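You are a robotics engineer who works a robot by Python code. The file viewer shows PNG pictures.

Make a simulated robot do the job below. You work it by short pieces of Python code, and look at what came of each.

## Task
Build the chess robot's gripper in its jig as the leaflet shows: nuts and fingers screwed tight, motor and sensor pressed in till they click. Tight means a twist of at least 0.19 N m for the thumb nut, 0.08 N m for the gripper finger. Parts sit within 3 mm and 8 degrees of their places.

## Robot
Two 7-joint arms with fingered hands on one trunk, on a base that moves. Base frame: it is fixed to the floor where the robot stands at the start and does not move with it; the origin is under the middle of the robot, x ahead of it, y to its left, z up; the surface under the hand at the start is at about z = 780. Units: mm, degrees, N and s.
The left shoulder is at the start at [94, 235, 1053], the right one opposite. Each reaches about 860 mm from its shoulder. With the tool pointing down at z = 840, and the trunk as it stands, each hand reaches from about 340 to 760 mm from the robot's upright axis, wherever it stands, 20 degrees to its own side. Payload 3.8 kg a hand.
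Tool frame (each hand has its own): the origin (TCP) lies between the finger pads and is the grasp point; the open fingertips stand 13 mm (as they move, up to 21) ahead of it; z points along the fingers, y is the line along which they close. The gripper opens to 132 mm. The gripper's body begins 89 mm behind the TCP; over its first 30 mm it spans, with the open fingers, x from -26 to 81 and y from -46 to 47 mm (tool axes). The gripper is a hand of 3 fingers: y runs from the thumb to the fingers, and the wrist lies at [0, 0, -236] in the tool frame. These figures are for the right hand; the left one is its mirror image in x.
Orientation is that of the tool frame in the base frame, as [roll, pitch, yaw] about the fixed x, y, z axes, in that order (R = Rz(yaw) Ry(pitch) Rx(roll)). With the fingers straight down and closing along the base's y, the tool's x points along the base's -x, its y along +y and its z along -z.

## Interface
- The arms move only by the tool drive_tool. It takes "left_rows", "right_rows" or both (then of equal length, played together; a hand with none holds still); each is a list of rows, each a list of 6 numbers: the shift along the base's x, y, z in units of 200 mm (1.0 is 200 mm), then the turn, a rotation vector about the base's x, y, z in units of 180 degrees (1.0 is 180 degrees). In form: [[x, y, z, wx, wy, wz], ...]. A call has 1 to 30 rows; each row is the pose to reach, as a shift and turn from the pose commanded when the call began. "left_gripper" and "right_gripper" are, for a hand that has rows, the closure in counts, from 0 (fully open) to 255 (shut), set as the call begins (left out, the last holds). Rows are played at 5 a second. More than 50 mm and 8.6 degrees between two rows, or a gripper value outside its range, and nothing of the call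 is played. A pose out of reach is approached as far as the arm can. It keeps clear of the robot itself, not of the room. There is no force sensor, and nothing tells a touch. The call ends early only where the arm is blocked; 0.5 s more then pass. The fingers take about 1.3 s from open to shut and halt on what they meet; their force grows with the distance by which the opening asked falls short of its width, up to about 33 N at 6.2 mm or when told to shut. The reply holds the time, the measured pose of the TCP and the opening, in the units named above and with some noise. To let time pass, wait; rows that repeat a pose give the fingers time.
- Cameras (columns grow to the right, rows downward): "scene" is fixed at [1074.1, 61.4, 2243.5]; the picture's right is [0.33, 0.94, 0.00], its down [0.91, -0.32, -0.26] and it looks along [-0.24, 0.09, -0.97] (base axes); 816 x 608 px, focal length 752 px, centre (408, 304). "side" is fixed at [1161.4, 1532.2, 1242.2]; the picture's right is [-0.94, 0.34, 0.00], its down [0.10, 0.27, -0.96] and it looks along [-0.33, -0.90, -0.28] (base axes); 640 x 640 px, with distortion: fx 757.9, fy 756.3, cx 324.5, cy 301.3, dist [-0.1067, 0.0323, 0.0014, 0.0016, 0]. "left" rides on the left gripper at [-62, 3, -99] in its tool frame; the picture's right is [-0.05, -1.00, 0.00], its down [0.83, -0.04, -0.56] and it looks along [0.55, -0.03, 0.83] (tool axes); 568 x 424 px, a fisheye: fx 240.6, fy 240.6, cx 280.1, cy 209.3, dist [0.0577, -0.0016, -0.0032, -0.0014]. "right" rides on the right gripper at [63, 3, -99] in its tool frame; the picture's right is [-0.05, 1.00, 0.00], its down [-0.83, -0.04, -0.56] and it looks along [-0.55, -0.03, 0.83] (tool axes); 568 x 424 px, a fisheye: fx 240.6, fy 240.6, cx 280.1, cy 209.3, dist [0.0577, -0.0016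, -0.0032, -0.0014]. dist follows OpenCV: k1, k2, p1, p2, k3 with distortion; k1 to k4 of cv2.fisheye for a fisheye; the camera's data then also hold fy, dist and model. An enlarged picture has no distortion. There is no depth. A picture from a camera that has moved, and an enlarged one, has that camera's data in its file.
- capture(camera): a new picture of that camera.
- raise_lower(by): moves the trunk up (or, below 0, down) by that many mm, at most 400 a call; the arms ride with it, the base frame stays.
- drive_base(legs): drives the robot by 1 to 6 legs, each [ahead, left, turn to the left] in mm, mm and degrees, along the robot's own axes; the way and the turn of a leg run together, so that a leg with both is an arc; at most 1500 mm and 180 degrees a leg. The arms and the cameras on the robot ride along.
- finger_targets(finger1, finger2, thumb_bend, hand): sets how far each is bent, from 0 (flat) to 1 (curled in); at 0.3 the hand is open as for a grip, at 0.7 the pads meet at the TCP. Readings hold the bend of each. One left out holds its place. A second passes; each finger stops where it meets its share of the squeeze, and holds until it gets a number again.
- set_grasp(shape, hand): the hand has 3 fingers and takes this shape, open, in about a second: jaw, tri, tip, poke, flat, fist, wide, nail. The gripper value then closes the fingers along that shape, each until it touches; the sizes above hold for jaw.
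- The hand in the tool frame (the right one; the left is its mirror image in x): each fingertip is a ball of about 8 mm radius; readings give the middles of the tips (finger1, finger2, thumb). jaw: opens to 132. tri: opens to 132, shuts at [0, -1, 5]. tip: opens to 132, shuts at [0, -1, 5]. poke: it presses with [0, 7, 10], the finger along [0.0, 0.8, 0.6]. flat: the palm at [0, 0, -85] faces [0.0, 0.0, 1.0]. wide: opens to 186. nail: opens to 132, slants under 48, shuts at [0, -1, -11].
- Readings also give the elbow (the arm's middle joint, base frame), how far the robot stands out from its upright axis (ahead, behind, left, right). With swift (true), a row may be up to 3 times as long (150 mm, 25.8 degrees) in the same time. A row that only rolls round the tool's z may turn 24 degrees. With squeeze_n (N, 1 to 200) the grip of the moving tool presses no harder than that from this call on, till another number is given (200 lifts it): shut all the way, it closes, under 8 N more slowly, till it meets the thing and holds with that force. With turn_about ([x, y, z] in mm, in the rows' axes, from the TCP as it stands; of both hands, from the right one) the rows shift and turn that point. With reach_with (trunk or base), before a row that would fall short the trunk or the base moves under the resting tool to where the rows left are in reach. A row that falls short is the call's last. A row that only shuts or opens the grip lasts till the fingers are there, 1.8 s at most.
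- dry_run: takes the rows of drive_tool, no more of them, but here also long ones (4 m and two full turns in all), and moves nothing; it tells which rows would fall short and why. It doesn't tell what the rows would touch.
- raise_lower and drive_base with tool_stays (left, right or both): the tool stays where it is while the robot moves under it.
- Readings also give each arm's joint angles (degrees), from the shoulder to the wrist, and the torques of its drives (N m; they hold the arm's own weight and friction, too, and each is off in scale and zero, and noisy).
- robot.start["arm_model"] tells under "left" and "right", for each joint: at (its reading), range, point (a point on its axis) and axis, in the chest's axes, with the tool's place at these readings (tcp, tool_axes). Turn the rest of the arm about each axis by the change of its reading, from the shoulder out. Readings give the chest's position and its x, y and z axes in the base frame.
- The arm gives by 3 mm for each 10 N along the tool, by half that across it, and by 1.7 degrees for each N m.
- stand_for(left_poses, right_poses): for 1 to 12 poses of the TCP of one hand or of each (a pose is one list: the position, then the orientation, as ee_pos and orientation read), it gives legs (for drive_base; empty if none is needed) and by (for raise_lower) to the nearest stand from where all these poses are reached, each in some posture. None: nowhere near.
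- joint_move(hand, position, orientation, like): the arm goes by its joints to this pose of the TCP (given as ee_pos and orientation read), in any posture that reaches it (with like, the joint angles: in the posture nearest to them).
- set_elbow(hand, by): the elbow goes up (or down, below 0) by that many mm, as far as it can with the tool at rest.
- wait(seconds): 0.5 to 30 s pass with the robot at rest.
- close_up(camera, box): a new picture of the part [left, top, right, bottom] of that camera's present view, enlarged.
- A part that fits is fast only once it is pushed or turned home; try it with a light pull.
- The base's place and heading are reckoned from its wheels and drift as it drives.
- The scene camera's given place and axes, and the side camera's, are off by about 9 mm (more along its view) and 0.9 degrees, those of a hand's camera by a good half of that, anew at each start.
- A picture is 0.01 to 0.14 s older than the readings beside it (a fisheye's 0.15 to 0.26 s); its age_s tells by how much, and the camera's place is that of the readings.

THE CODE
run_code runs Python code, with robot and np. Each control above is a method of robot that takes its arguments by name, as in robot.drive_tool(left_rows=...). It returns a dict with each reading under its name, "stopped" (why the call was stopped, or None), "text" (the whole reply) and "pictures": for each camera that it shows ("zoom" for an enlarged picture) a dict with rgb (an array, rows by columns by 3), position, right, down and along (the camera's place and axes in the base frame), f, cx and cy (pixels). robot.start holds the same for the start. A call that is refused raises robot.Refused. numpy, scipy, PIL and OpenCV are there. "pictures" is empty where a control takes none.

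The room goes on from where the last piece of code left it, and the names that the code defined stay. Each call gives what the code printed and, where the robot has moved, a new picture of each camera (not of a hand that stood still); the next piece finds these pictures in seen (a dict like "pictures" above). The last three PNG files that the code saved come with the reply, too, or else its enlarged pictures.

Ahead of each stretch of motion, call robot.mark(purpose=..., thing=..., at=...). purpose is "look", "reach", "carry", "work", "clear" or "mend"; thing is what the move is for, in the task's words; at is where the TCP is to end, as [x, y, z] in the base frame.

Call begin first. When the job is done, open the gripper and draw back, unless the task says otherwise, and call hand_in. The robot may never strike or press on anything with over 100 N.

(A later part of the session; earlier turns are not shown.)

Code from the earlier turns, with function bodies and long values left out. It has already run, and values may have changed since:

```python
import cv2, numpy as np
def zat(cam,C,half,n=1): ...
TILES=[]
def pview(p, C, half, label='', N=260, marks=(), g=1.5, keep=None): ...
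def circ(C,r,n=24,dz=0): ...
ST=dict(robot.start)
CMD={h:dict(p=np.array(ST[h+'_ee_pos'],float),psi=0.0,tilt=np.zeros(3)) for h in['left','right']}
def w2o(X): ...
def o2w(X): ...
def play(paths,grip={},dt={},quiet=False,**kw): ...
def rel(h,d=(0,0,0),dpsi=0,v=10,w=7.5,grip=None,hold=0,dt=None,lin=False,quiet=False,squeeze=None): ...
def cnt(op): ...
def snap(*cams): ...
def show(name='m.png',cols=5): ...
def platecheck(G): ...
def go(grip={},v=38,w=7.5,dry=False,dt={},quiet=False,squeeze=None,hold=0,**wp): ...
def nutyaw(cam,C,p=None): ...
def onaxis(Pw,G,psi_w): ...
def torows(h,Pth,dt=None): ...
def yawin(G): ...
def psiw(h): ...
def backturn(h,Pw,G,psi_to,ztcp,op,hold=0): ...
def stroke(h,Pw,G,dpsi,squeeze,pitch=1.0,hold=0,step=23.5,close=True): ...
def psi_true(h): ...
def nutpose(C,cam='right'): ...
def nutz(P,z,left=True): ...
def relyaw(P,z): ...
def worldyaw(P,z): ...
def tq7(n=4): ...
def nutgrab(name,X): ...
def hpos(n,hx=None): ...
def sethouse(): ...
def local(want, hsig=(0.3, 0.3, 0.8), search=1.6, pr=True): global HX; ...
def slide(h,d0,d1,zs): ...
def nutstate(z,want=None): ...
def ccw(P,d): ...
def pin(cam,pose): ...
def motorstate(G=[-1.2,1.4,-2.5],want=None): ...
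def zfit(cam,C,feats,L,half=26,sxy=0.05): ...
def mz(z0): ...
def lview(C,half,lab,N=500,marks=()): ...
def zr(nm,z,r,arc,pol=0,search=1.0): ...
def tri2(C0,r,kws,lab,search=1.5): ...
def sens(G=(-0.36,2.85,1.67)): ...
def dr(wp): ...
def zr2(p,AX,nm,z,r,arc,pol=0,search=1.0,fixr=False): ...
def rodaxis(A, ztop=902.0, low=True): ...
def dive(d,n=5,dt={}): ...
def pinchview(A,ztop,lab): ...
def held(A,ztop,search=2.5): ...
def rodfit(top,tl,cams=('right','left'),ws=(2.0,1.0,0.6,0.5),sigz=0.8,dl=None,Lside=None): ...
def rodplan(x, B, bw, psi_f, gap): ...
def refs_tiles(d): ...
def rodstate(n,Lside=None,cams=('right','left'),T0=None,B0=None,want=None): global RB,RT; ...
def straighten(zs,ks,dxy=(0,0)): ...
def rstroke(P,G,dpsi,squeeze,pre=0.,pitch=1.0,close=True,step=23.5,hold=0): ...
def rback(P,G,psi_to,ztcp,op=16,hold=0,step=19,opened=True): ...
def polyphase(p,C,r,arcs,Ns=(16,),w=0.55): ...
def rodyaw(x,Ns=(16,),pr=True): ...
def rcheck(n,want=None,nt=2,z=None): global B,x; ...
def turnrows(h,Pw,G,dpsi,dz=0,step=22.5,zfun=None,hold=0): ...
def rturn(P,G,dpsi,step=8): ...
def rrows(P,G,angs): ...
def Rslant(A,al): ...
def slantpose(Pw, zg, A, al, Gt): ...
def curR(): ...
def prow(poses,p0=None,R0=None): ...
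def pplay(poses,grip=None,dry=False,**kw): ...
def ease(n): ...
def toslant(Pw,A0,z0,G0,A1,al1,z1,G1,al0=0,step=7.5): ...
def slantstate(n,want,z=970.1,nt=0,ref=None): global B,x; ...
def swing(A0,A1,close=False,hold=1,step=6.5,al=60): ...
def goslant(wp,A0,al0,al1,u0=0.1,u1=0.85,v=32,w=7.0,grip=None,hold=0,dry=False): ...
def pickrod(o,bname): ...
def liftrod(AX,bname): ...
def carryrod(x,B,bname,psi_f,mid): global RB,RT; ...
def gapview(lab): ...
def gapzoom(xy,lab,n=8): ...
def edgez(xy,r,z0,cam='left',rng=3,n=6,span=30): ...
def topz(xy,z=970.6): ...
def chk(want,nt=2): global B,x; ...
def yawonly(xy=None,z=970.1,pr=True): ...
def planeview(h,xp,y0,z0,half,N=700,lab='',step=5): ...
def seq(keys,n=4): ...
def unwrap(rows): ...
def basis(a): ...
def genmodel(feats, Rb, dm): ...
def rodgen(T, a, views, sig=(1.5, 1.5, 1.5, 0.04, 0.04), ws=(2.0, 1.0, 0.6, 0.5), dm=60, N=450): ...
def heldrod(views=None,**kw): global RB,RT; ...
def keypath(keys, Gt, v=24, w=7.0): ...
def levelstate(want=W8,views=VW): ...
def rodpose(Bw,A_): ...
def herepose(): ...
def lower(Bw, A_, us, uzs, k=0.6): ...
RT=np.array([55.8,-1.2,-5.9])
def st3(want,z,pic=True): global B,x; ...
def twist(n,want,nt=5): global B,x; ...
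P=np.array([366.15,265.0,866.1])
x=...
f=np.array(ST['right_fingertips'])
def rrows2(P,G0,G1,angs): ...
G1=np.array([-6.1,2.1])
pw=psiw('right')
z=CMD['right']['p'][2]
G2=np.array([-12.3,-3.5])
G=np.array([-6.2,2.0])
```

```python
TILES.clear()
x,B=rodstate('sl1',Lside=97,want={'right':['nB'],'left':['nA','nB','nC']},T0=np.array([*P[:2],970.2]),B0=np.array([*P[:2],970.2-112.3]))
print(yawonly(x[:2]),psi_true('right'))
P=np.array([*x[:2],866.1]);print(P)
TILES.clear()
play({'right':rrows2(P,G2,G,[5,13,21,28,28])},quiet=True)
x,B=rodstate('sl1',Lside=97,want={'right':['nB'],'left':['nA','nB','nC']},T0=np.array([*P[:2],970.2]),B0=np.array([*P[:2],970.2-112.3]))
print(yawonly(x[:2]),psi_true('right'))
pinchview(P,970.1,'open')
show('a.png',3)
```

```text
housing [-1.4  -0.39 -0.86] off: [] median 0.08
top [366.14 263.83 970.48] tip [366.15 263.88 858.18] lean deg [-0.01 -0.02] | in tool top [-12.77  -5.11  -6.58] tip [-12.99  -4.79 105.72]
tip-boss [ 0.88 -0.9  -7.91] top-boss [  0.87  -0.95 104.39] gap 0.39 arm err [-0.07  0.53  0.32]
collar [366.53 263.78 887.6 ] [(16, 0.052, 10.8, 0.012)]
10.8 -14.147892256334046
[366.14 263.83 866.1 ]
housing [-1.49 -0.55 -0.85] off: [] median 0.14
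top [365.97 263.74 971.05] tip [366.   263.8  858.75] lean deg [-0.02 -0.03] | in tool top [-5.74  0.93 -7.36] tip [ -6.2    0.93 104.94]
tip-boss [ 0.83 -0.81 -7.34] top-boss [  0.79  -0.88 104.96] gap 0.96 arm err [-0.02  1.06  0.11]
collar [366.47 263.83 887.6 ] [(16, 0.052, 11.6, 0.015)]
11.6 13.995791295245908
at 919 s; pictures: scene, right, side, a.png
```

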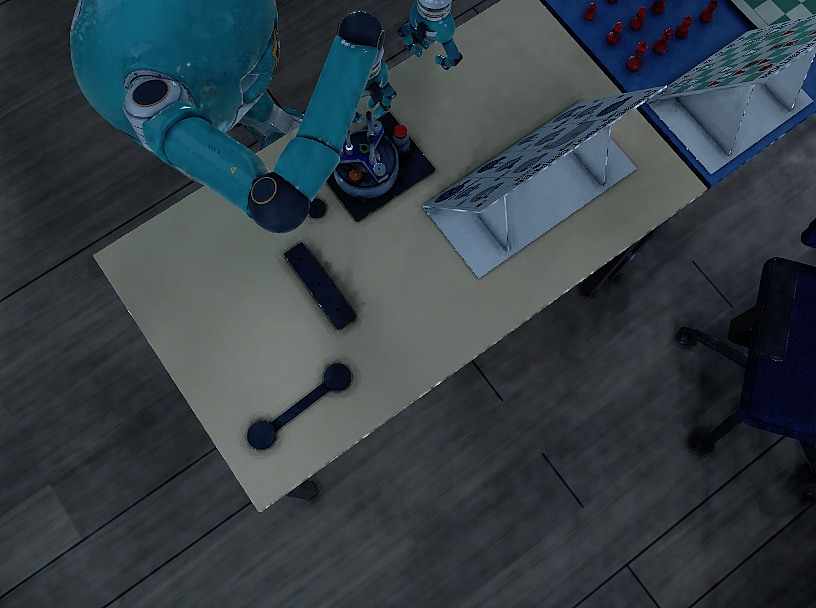

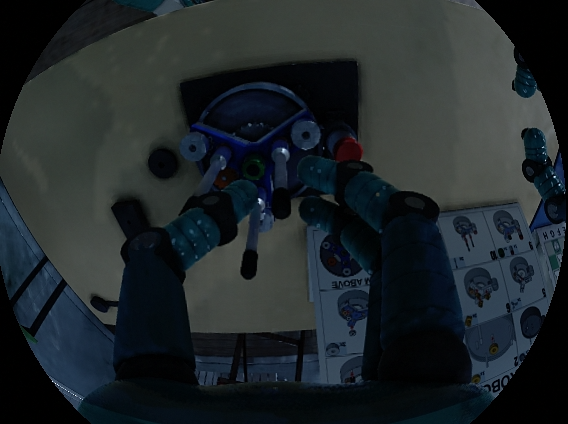

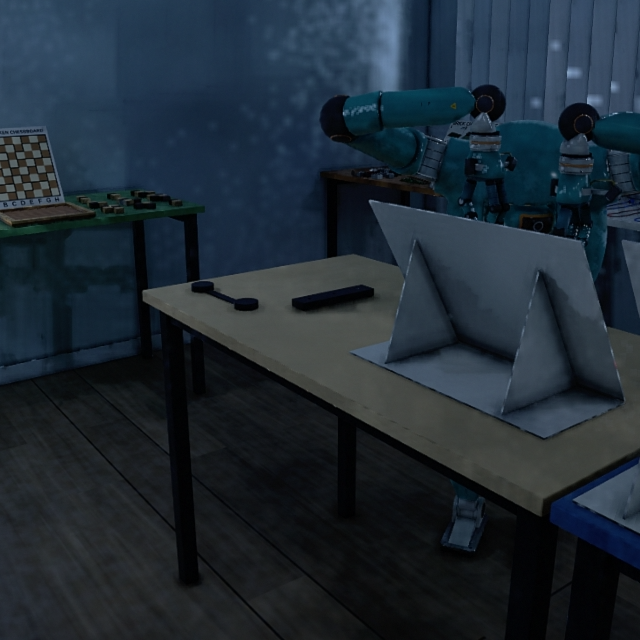

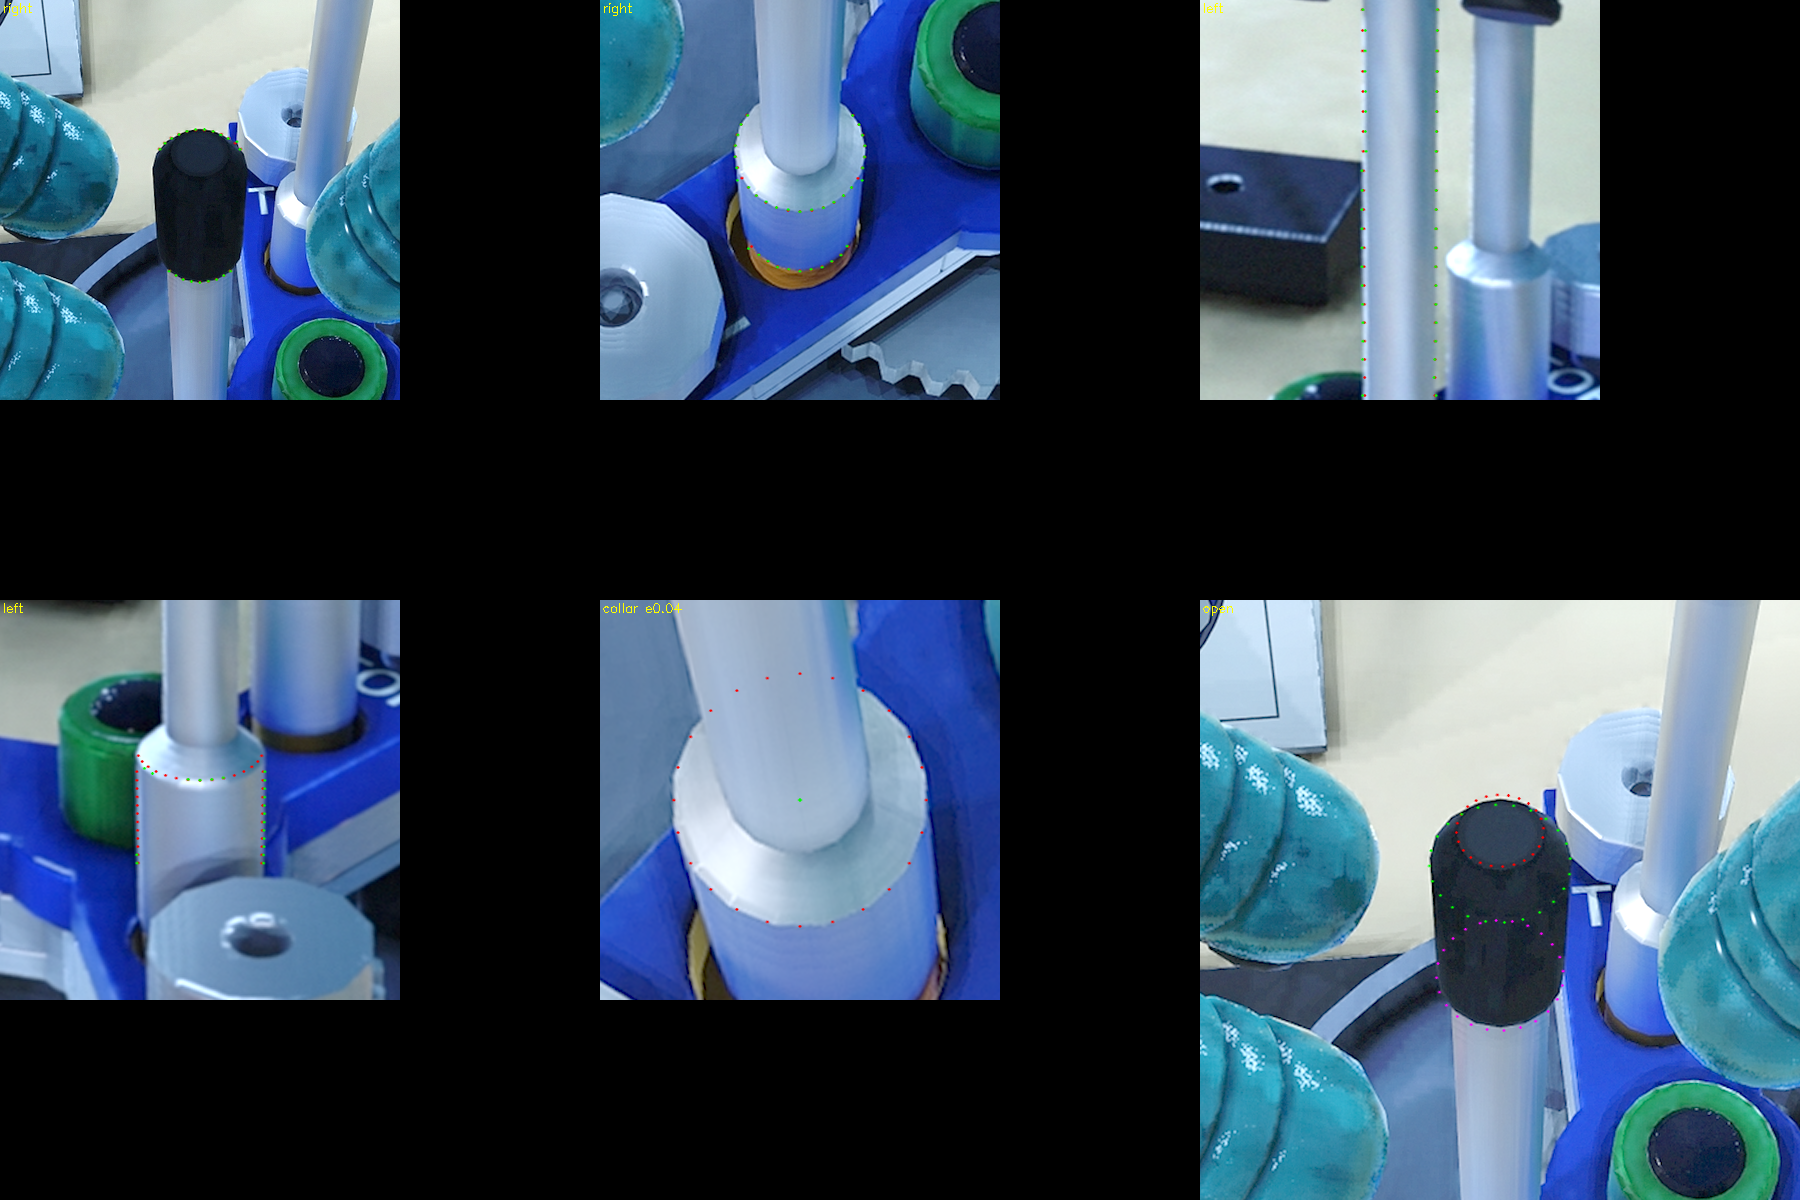

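```python
TILES.clear()
for k in range(2):
    x,B=rodstate('sl1',Lside=97,want={'right':['nA','nB'],'left':['nA','nB','nC']},T0=np.array([*P[:2],970.2]),B0=np.array([*P[:2],970.2-112.3]))
    print(yawonly(x[:2]))
TILES.clear()
snap('right','left')
for nm,xy_ in (('sl1',x[:2]),('sl2',np.array([379.3,215.2])),('sl0',np.array([415.6,250.6]))):
    for cam in ('right','left'):
        C=np.array([*xy_,872.]);p=zat(cam,C,22,n=6);pview(p,C,18,nm+' '+cam,N=500,marks=[circ([*xy_,866.1],7),circ([*xy_,887.6],6.96)],g=2)
show('a.png',2)
```

```text
housing [-1.5  -0.65 -0.58] off: [] median 0.22
top [366.17 263.56 969.94] tip [365.86 263.54 857.64] lean deg [0.16 0.01] | in tool top [-6.26  0.92 -6.68] tip [ -6.39   0.9  105.61]
tip-boss [ 0.79 -0.87 -8.45] top-boss [  1.1   -0.85 103.85] gap -0.15 arm err [-0.32  0.77 -0.32]
collar [366.   263.51 887.6 ] [(16, 0.049, 11.6, 0.013)]
11.6
housing [-1.49 -0.74 -0.61] off: [] median 0.24
top [366.14 263.49 970.01] tip [365.85 263.47 857.71] lean deg [0.15 0.01] | in tool top [-6.21  0.92 -6.74] tip [ -6.36   0.9  105.56]
tip-boss [ 0.77 -0.86 -8.38] top-boss [  1.06  -0.85 103.92] gap -0.08 arm err [-0.3   0.71 -0.3 ]
collar [366.03 263.45 887.6 ] [(16, 0.048, 11.5, 0.013)]
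11.5
at 919 s; pictures: a.png
```

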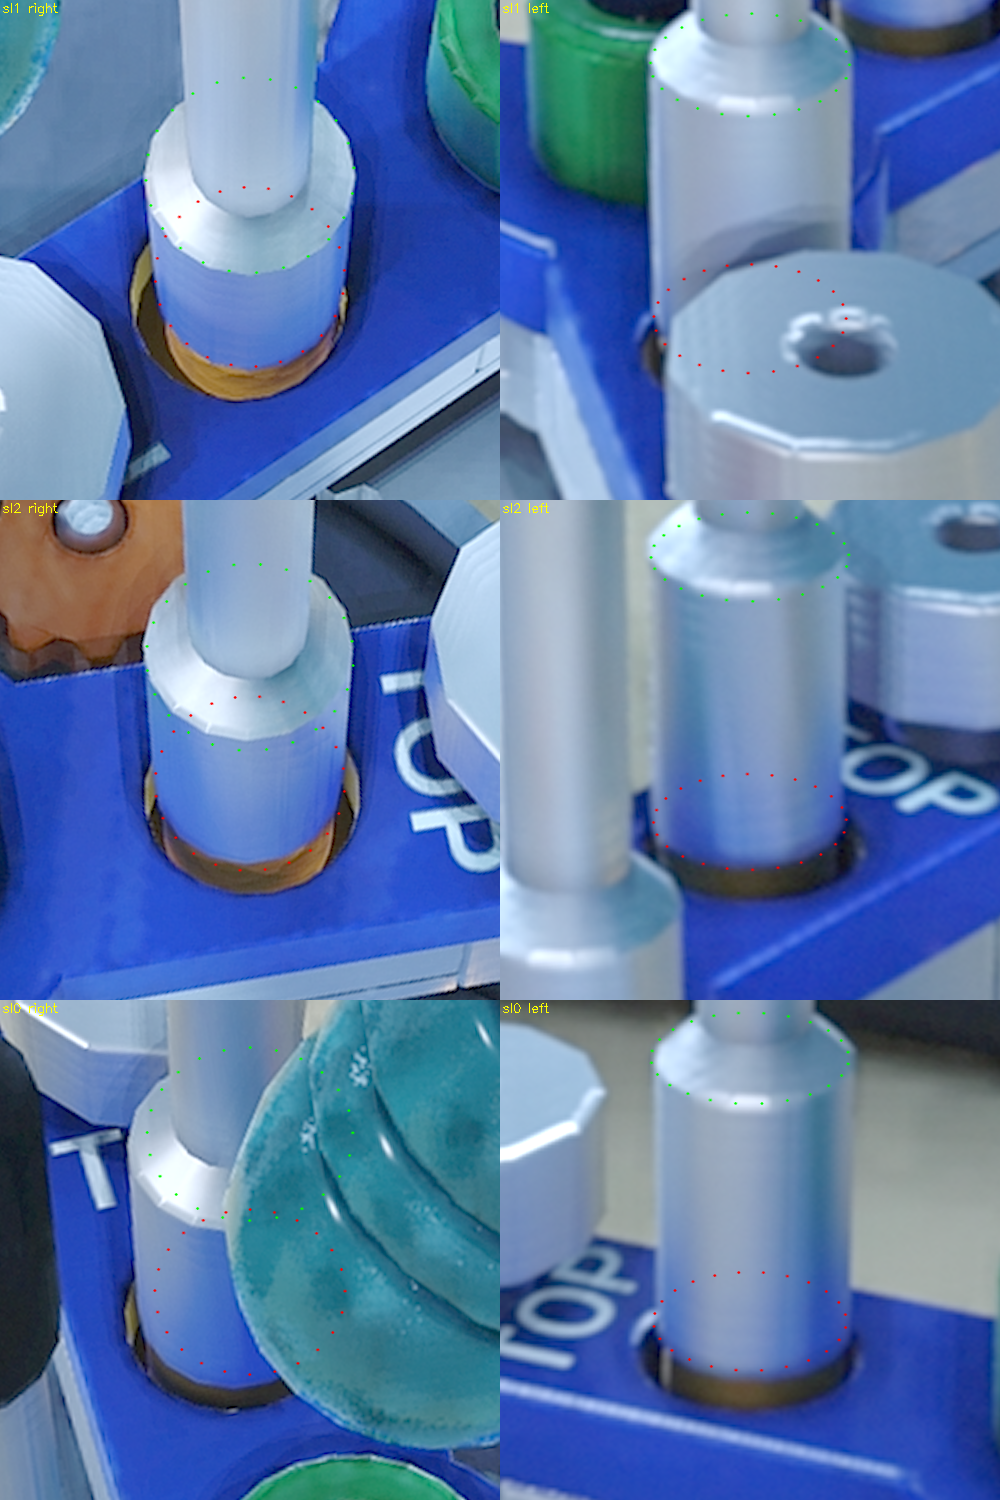

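```python
robot.mark(purpose="work",thing="gripper finger",at=[360,260,964])
TILES.clear()
W2={'right':['nA','nB'],'left':['nA','nB','nC']}
rel('right',[0,0,0],grip=255,squeeze=26,hold=1,quiet=True)
print(ST['right_fingertips'])
x,B=rodstate('sl1',Lside=97,want=W2,T0=np.array([*P[:2],970.2]),B0=np.array([*P[:2],970.2-112.3]));TILES.clear()
print(yawonly(x[:2]));TILES.clear()
pinchview(P,970.1,'shut')
f=np.array(ST['right_fingertips'])
if f[1,1]>5 and abs(RT[0]+6.2)<1.0:
    play({'right':rrows(P,G,[-4,-9,-12,-12])},quiet=True)
    twist('sl1',W2,nt=2)
show('a.png',2)
```

```text
[[11.9, -0.9, 1.1], [-11.9, 10.4, 5.5], [0.1, -6.8, 1.7]]
housing [-1.43 -0.82 -0.77] off: [] median 0.05
top [365.91 263.52 970.51] tip [366.   263.52 858.21] lean deg [-0.04  0.  ] | in tool top [-6.42  1.02 -7.18] tip [ -6.9    0.94 105.12]
tip-boss [ 0.79 -0.8  -7.88] top-boss [  0.7   -0.79 104.42] gap 0.42 arm err [-0.72  0.61 -0.25]
collar [366.3  263.53 887.6 ] [(16, 0.05, 10.2, 0.015)]
10.2
tq7 [-0.01, -0.07] mean -0.040
housing [-1.44 -0.89 -0.73] off: [] median 0.08
top [367.36 263.42 970.37] tip [366.1  263.5  858.08] lean deg [ 0.64 -0.04] | in tool top [-7.32  1.33 -7.2 ] tip [ -6.73   1.52 105.1 ]
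tip-boss [ 0.91 -0.73 -8.02] top-boss [  2.17  -0.81 104.28] gap 0.28 arm err [ 0.03  0.21 -0.39]
psi 2.1 yaw 9.7  j7 rise 0.105  side part 0.003 [[12.2, -2.1, 0.5], [-11.9, 10.4, 5.5], [0.1, -6.8, 1.7]]
at 922 s; pictures: scene, right, side, a.png
```

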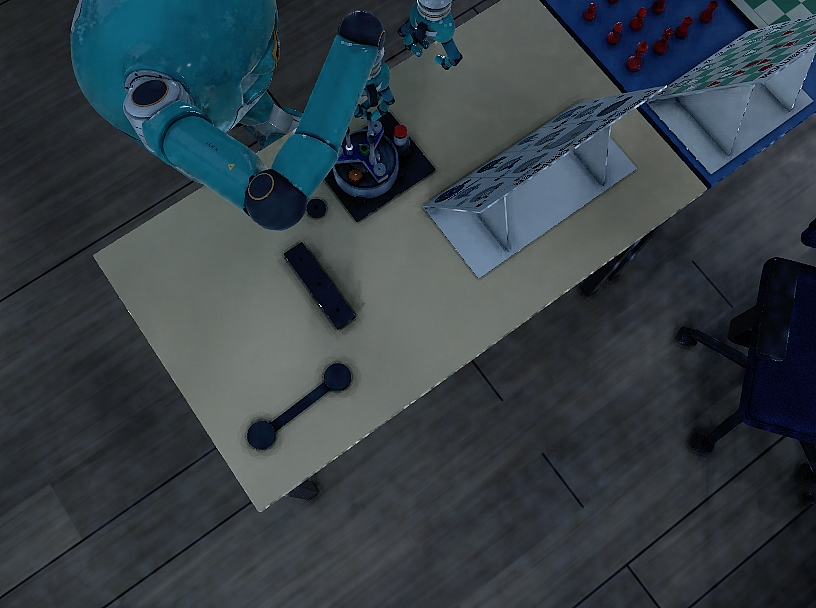

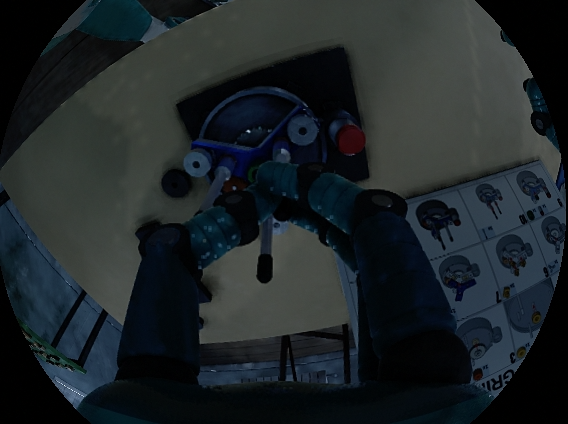

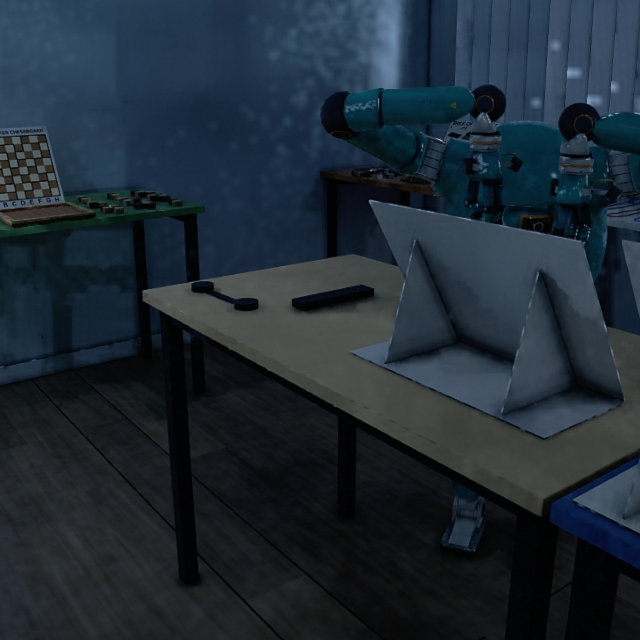

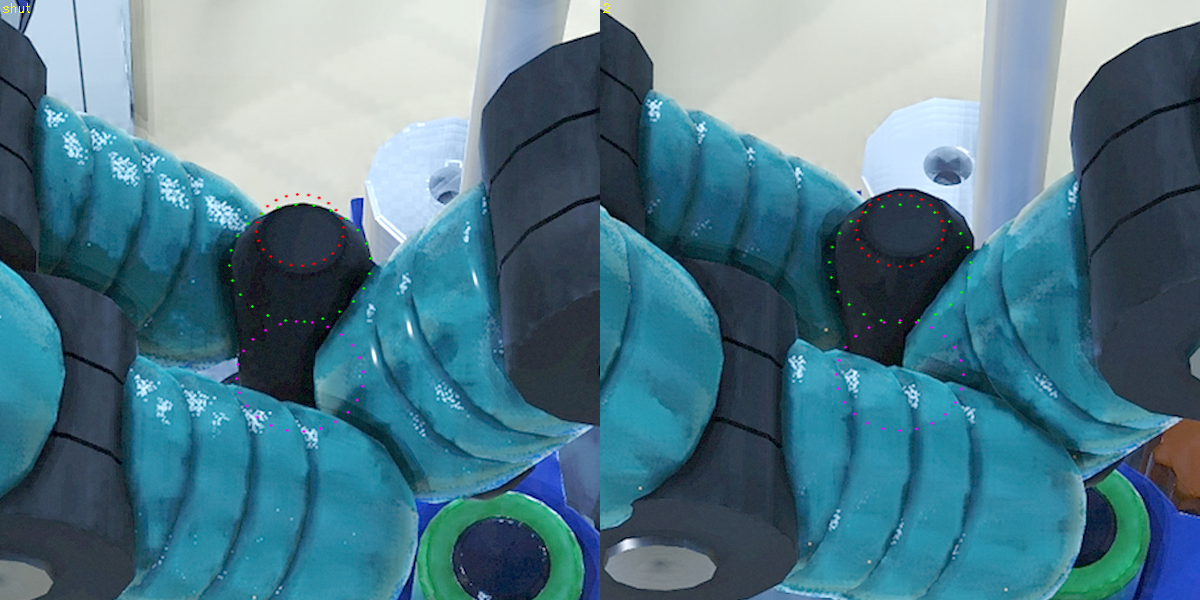

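```python
TILES.clear()
G1=np.array([-4.0,2.6])
play({'right':rrows2(P,G,G1,[0,-2,-6,-8,-8])},quiet=True);G=G1
twist('sl1',W2,nt=4)
show('a.png',2)
```

```text
tq7 [-0.01, -0.04, -0.09, -0.02] mean -0.040
housing [-1.39 -0.97 -0.74] off: [] median 0.06
top [368.43 262.48 970.22] tip [366.18 263.22 857.95] lean deg [ 1.15 -0.37] | in tool top [-7.16  1.52 -7.22] tip [ -5.09   1.61 105.06]
tip-boss [ 0.94 -0.94 -8.15] top-boss [  3.19  -1.67 104.13] gap 0.13 arm err [-0.75  0.07 -0.59]
psi -5.9 yaw 9.2  j7 rise 0.105  side part 0.009 [[12.2, -2.1, 0.5], [-11.9, 10.4, 5.5], [-0.1, -7.5, 2.4]]
at 925 s; pictures: scene, right, side, a.png
```

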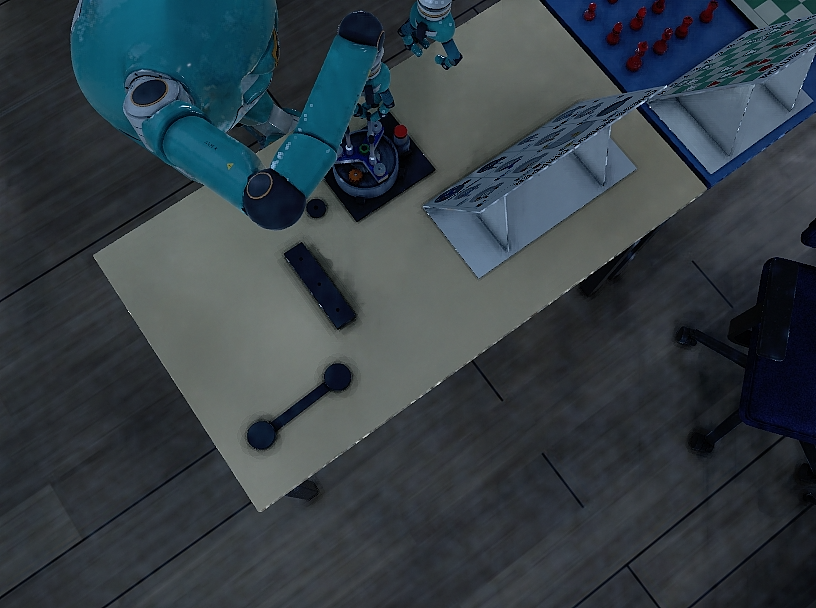

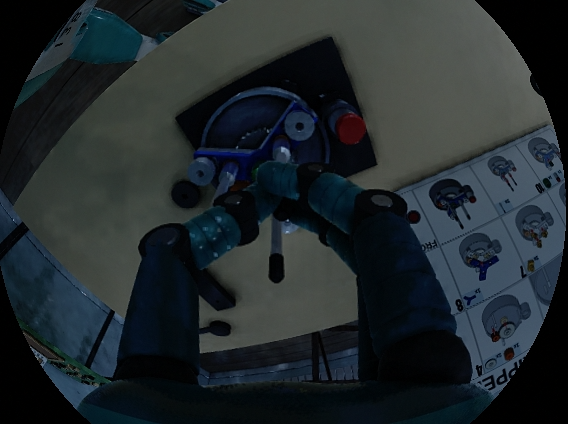

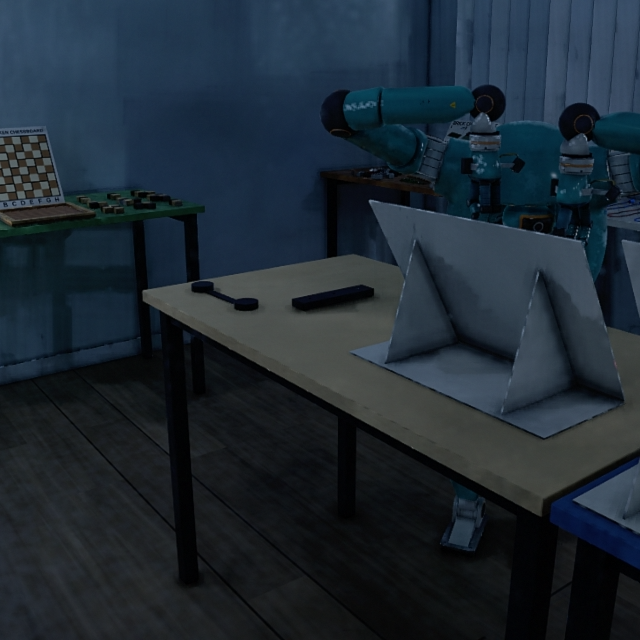

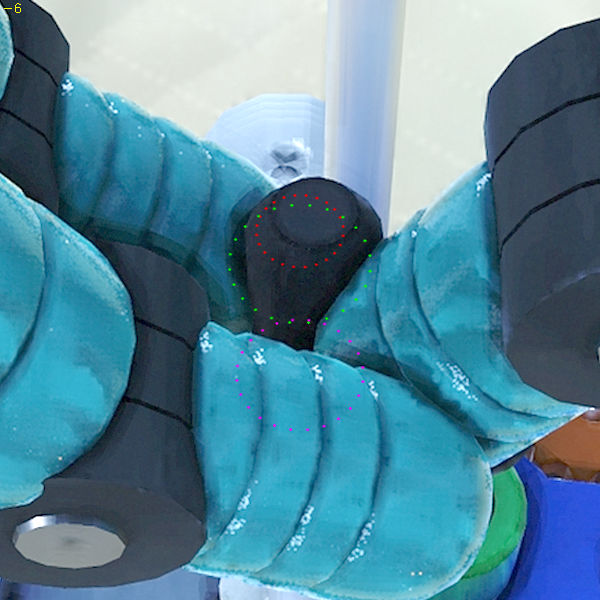

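```python
TILES.clear()
play({'right':rrows(P,G,[-3,-6,-7,-7])},quiet=True)
twist('sl1',W2,nt=8)
show('a.png',2)
```

```text
tq7 [-0.09, -0.03, -0.03, -0.12, -0.01, -0.01, -0.03, -0.12] mean -0.055
housing [-1.33 -1.07 -0.69] off: [] median 0.11
top [368.53 261.57 970.26] tip [366.46 263.06 857.99] lean deg [ 1.06 -0.76] | in tool top [-7.69  0.36 -7.27] tip [ -6.     1.48 105.01]
tip-boss [ 1.18 -0.98 -8.1 ] top-boss [  3.25  -2.47 104.17] gap 0.17 arm err [-0.75  0.71 -0.57]
psi -12.7 yaw 9.9  j7 rise 0.090  side part 0.011 [[12.2, -2.1, 0.5], [-11.9, 10.4, 5.5], [-0.1, -7.8, 2.8]]
at 930 s; pictures: scene, right, side, a.png
```

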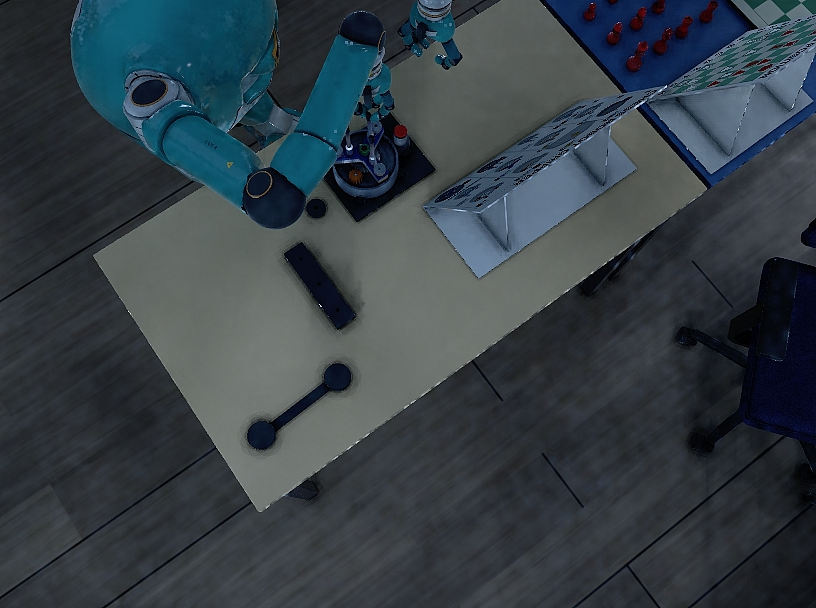

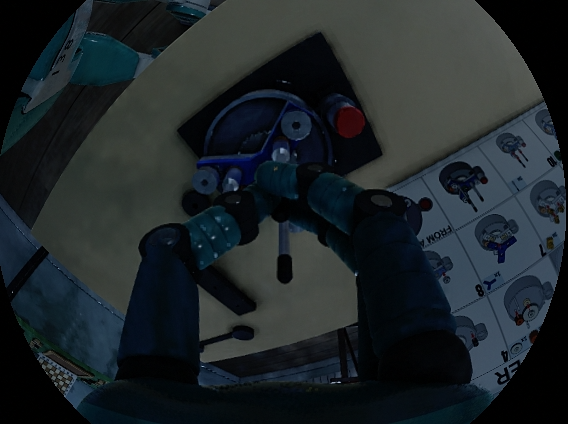

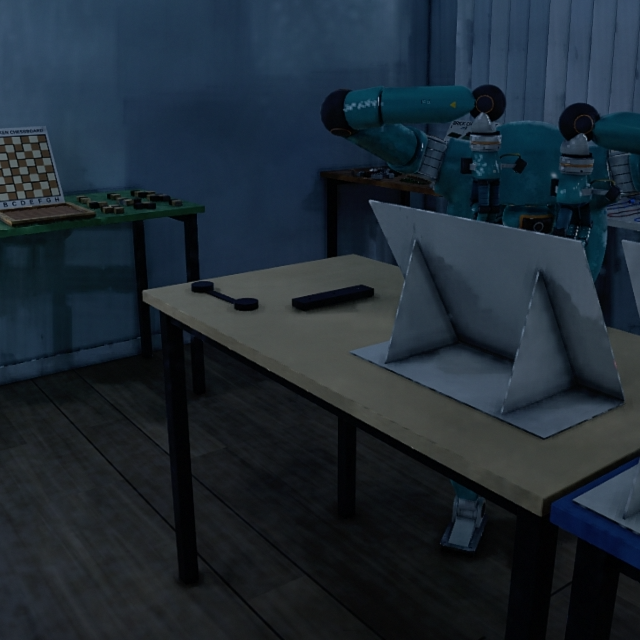

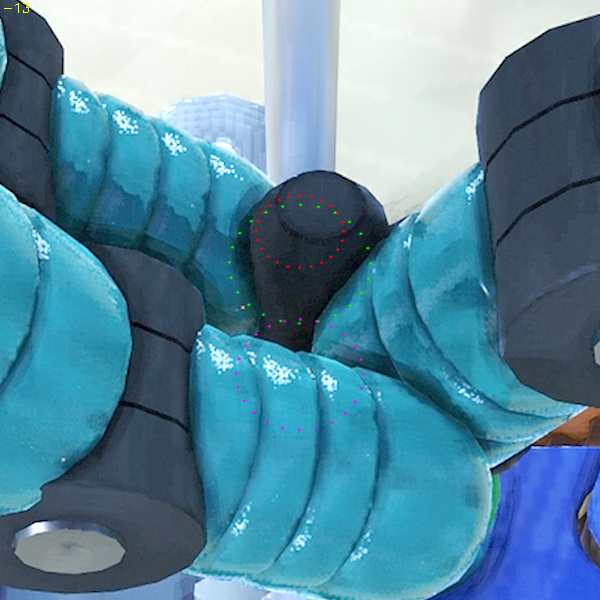

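```python
robot.mark(purpose="clear",thing="gripper finger",at=[360,70,1040])
TILES.clear()
rel('right',[0,0,0],grip=cnt(20),hold=1,quiet=True)
print(ST['right_fingertips'])
c=o2w(CMD['right']['p']);pw=psiw('right')
go(right=[[c[0],c[1],985,pw],[c[0],c[1]-4,1008,pw]],v=16,quiet=True)
go(right=[[c[0],c[1]-40,1028,pw],[360,70,1040,0]],v=36,grip={'right':0},hold=1)
```

```text
[[11.6, 16.5, 5.7], [-11.8, 18.3, 5.2], [0.0, -18.9, 4.1]]
right tcp [ 359.99   69.57 1040.4 ] psi 1.70 err [ 0.   -0.43  0.4 ] tilt [ 0.11 -0.2 ] open 131.0
   q [143.7, 83.2, -57.4, 139.2, 141.6, -98.7, 56.5] tq [6.61, 0.03, 2.85, -3.1, 0.11, -0.01, -0.13] tips [[11.9, 74.0, 5.1], [-11.7, 74.1, 5.1], [0.1, -74.9, 3.6]] elbow [587.2, -103.7, 1210.2]
at 935 s; pictures: scene, right, side
```

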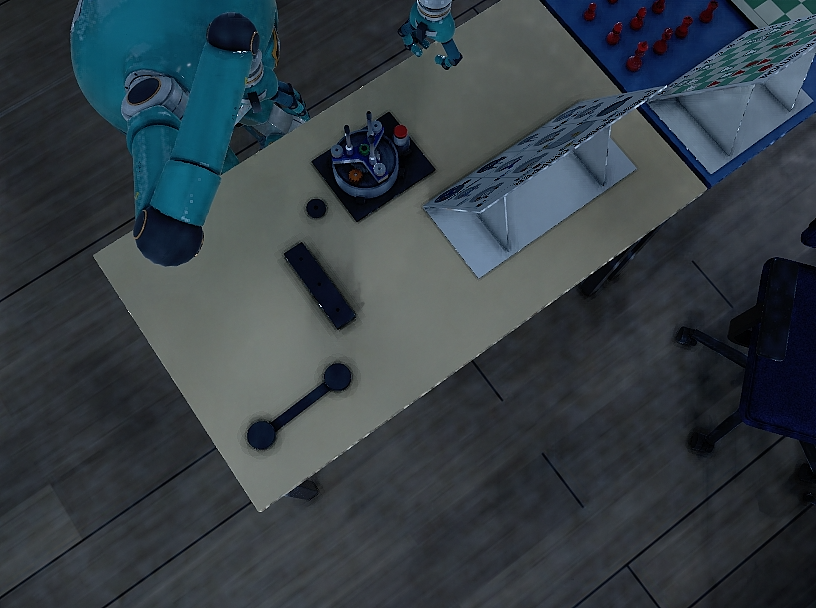

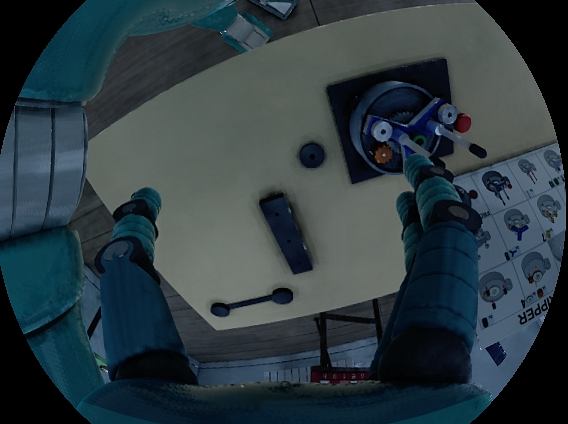

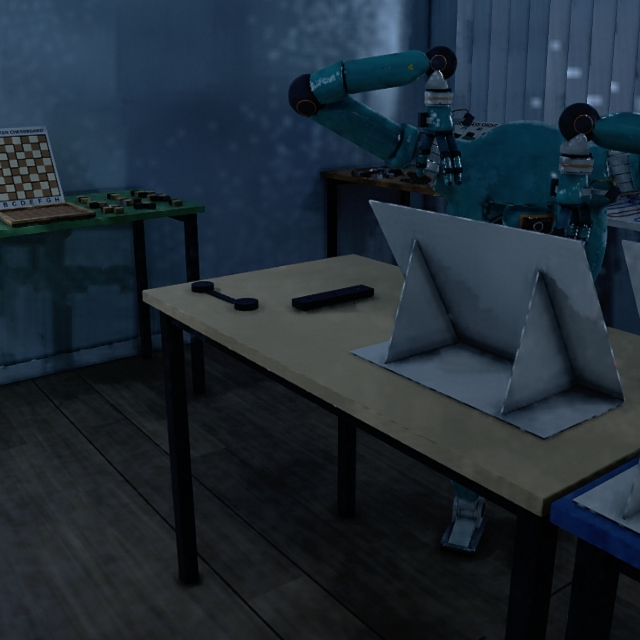

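```python
from PIL import Image
import cv2
def gam(a,g=2.0):
    a=a.astype(float);a=a/np.percentile(a,99.5);return (np.clip(a,0,1)**(1/g)*255).astype(np.uint8)
snap('right','left')
TILES.clear()
C=np.array([386,255,885.])
for cam in ('right','left'):
    p=zat(cam,C,125,n=3);pview(p,C,115,cam,N=800,g=2)
s=robot.close_up(camera='scene',box=[300,95,450,230])['pictures']['zoom']['rgb']
TILES.append(cv2.resize(gam(s),(800,800)))
l=robot.close_up(camera='right',box=[440,140,568,330])['pictures']['zoom']['rgb']
TILES.append(cv2.resize(gam(l,1.5),(800,800)))
show('a.png',2)
s0=robot.start['pictures']['scene']['rgb'];s1=robot.capture(camera='scene')['pictures']['scene']['rgb']
Image.fromarray(np.hstack([gam(s0,1.6),gam(s1,1.6)])).save('b.png')
```

```text
at 935 s; pictures: a.png, b.png
```

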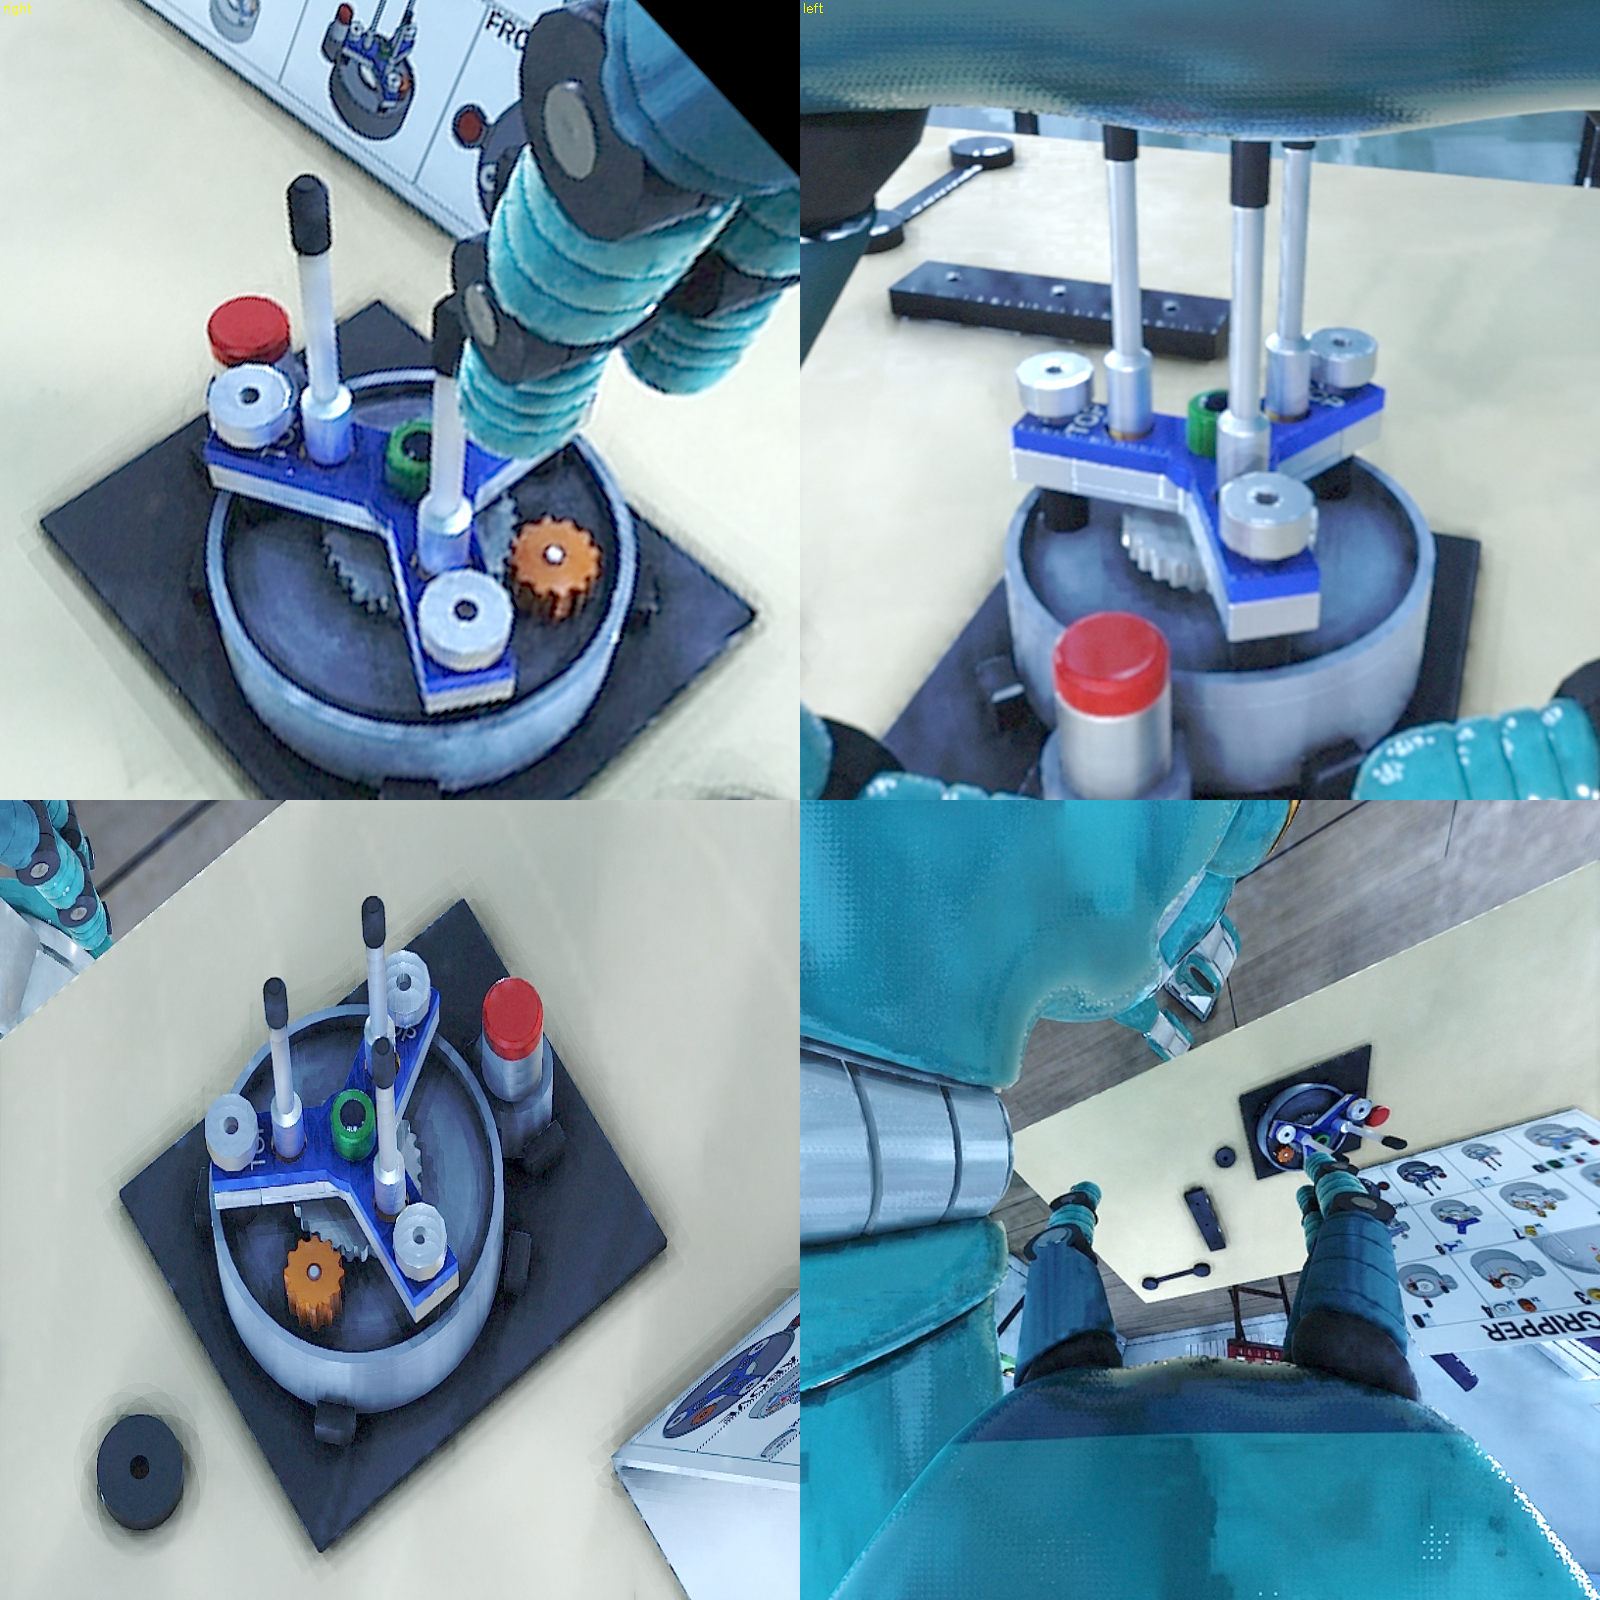

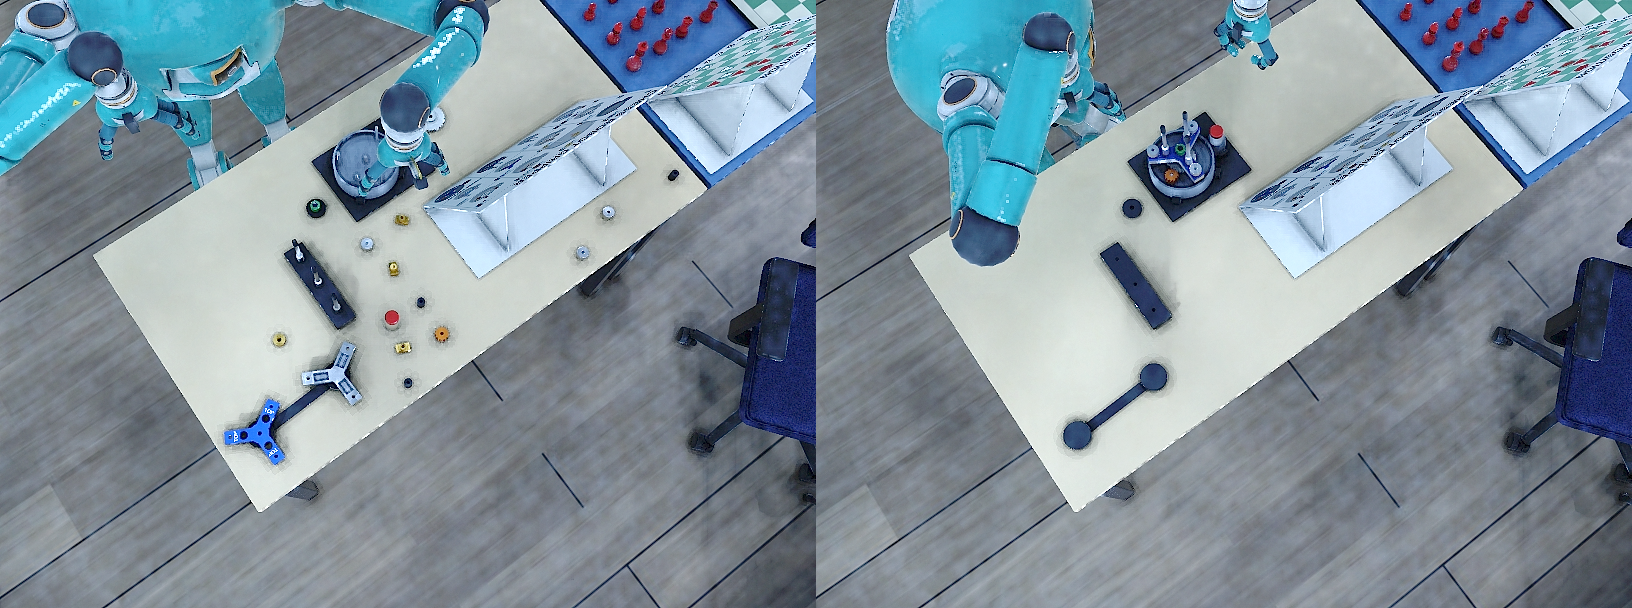

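Request:
hand_in()

```text
Handed in.
```

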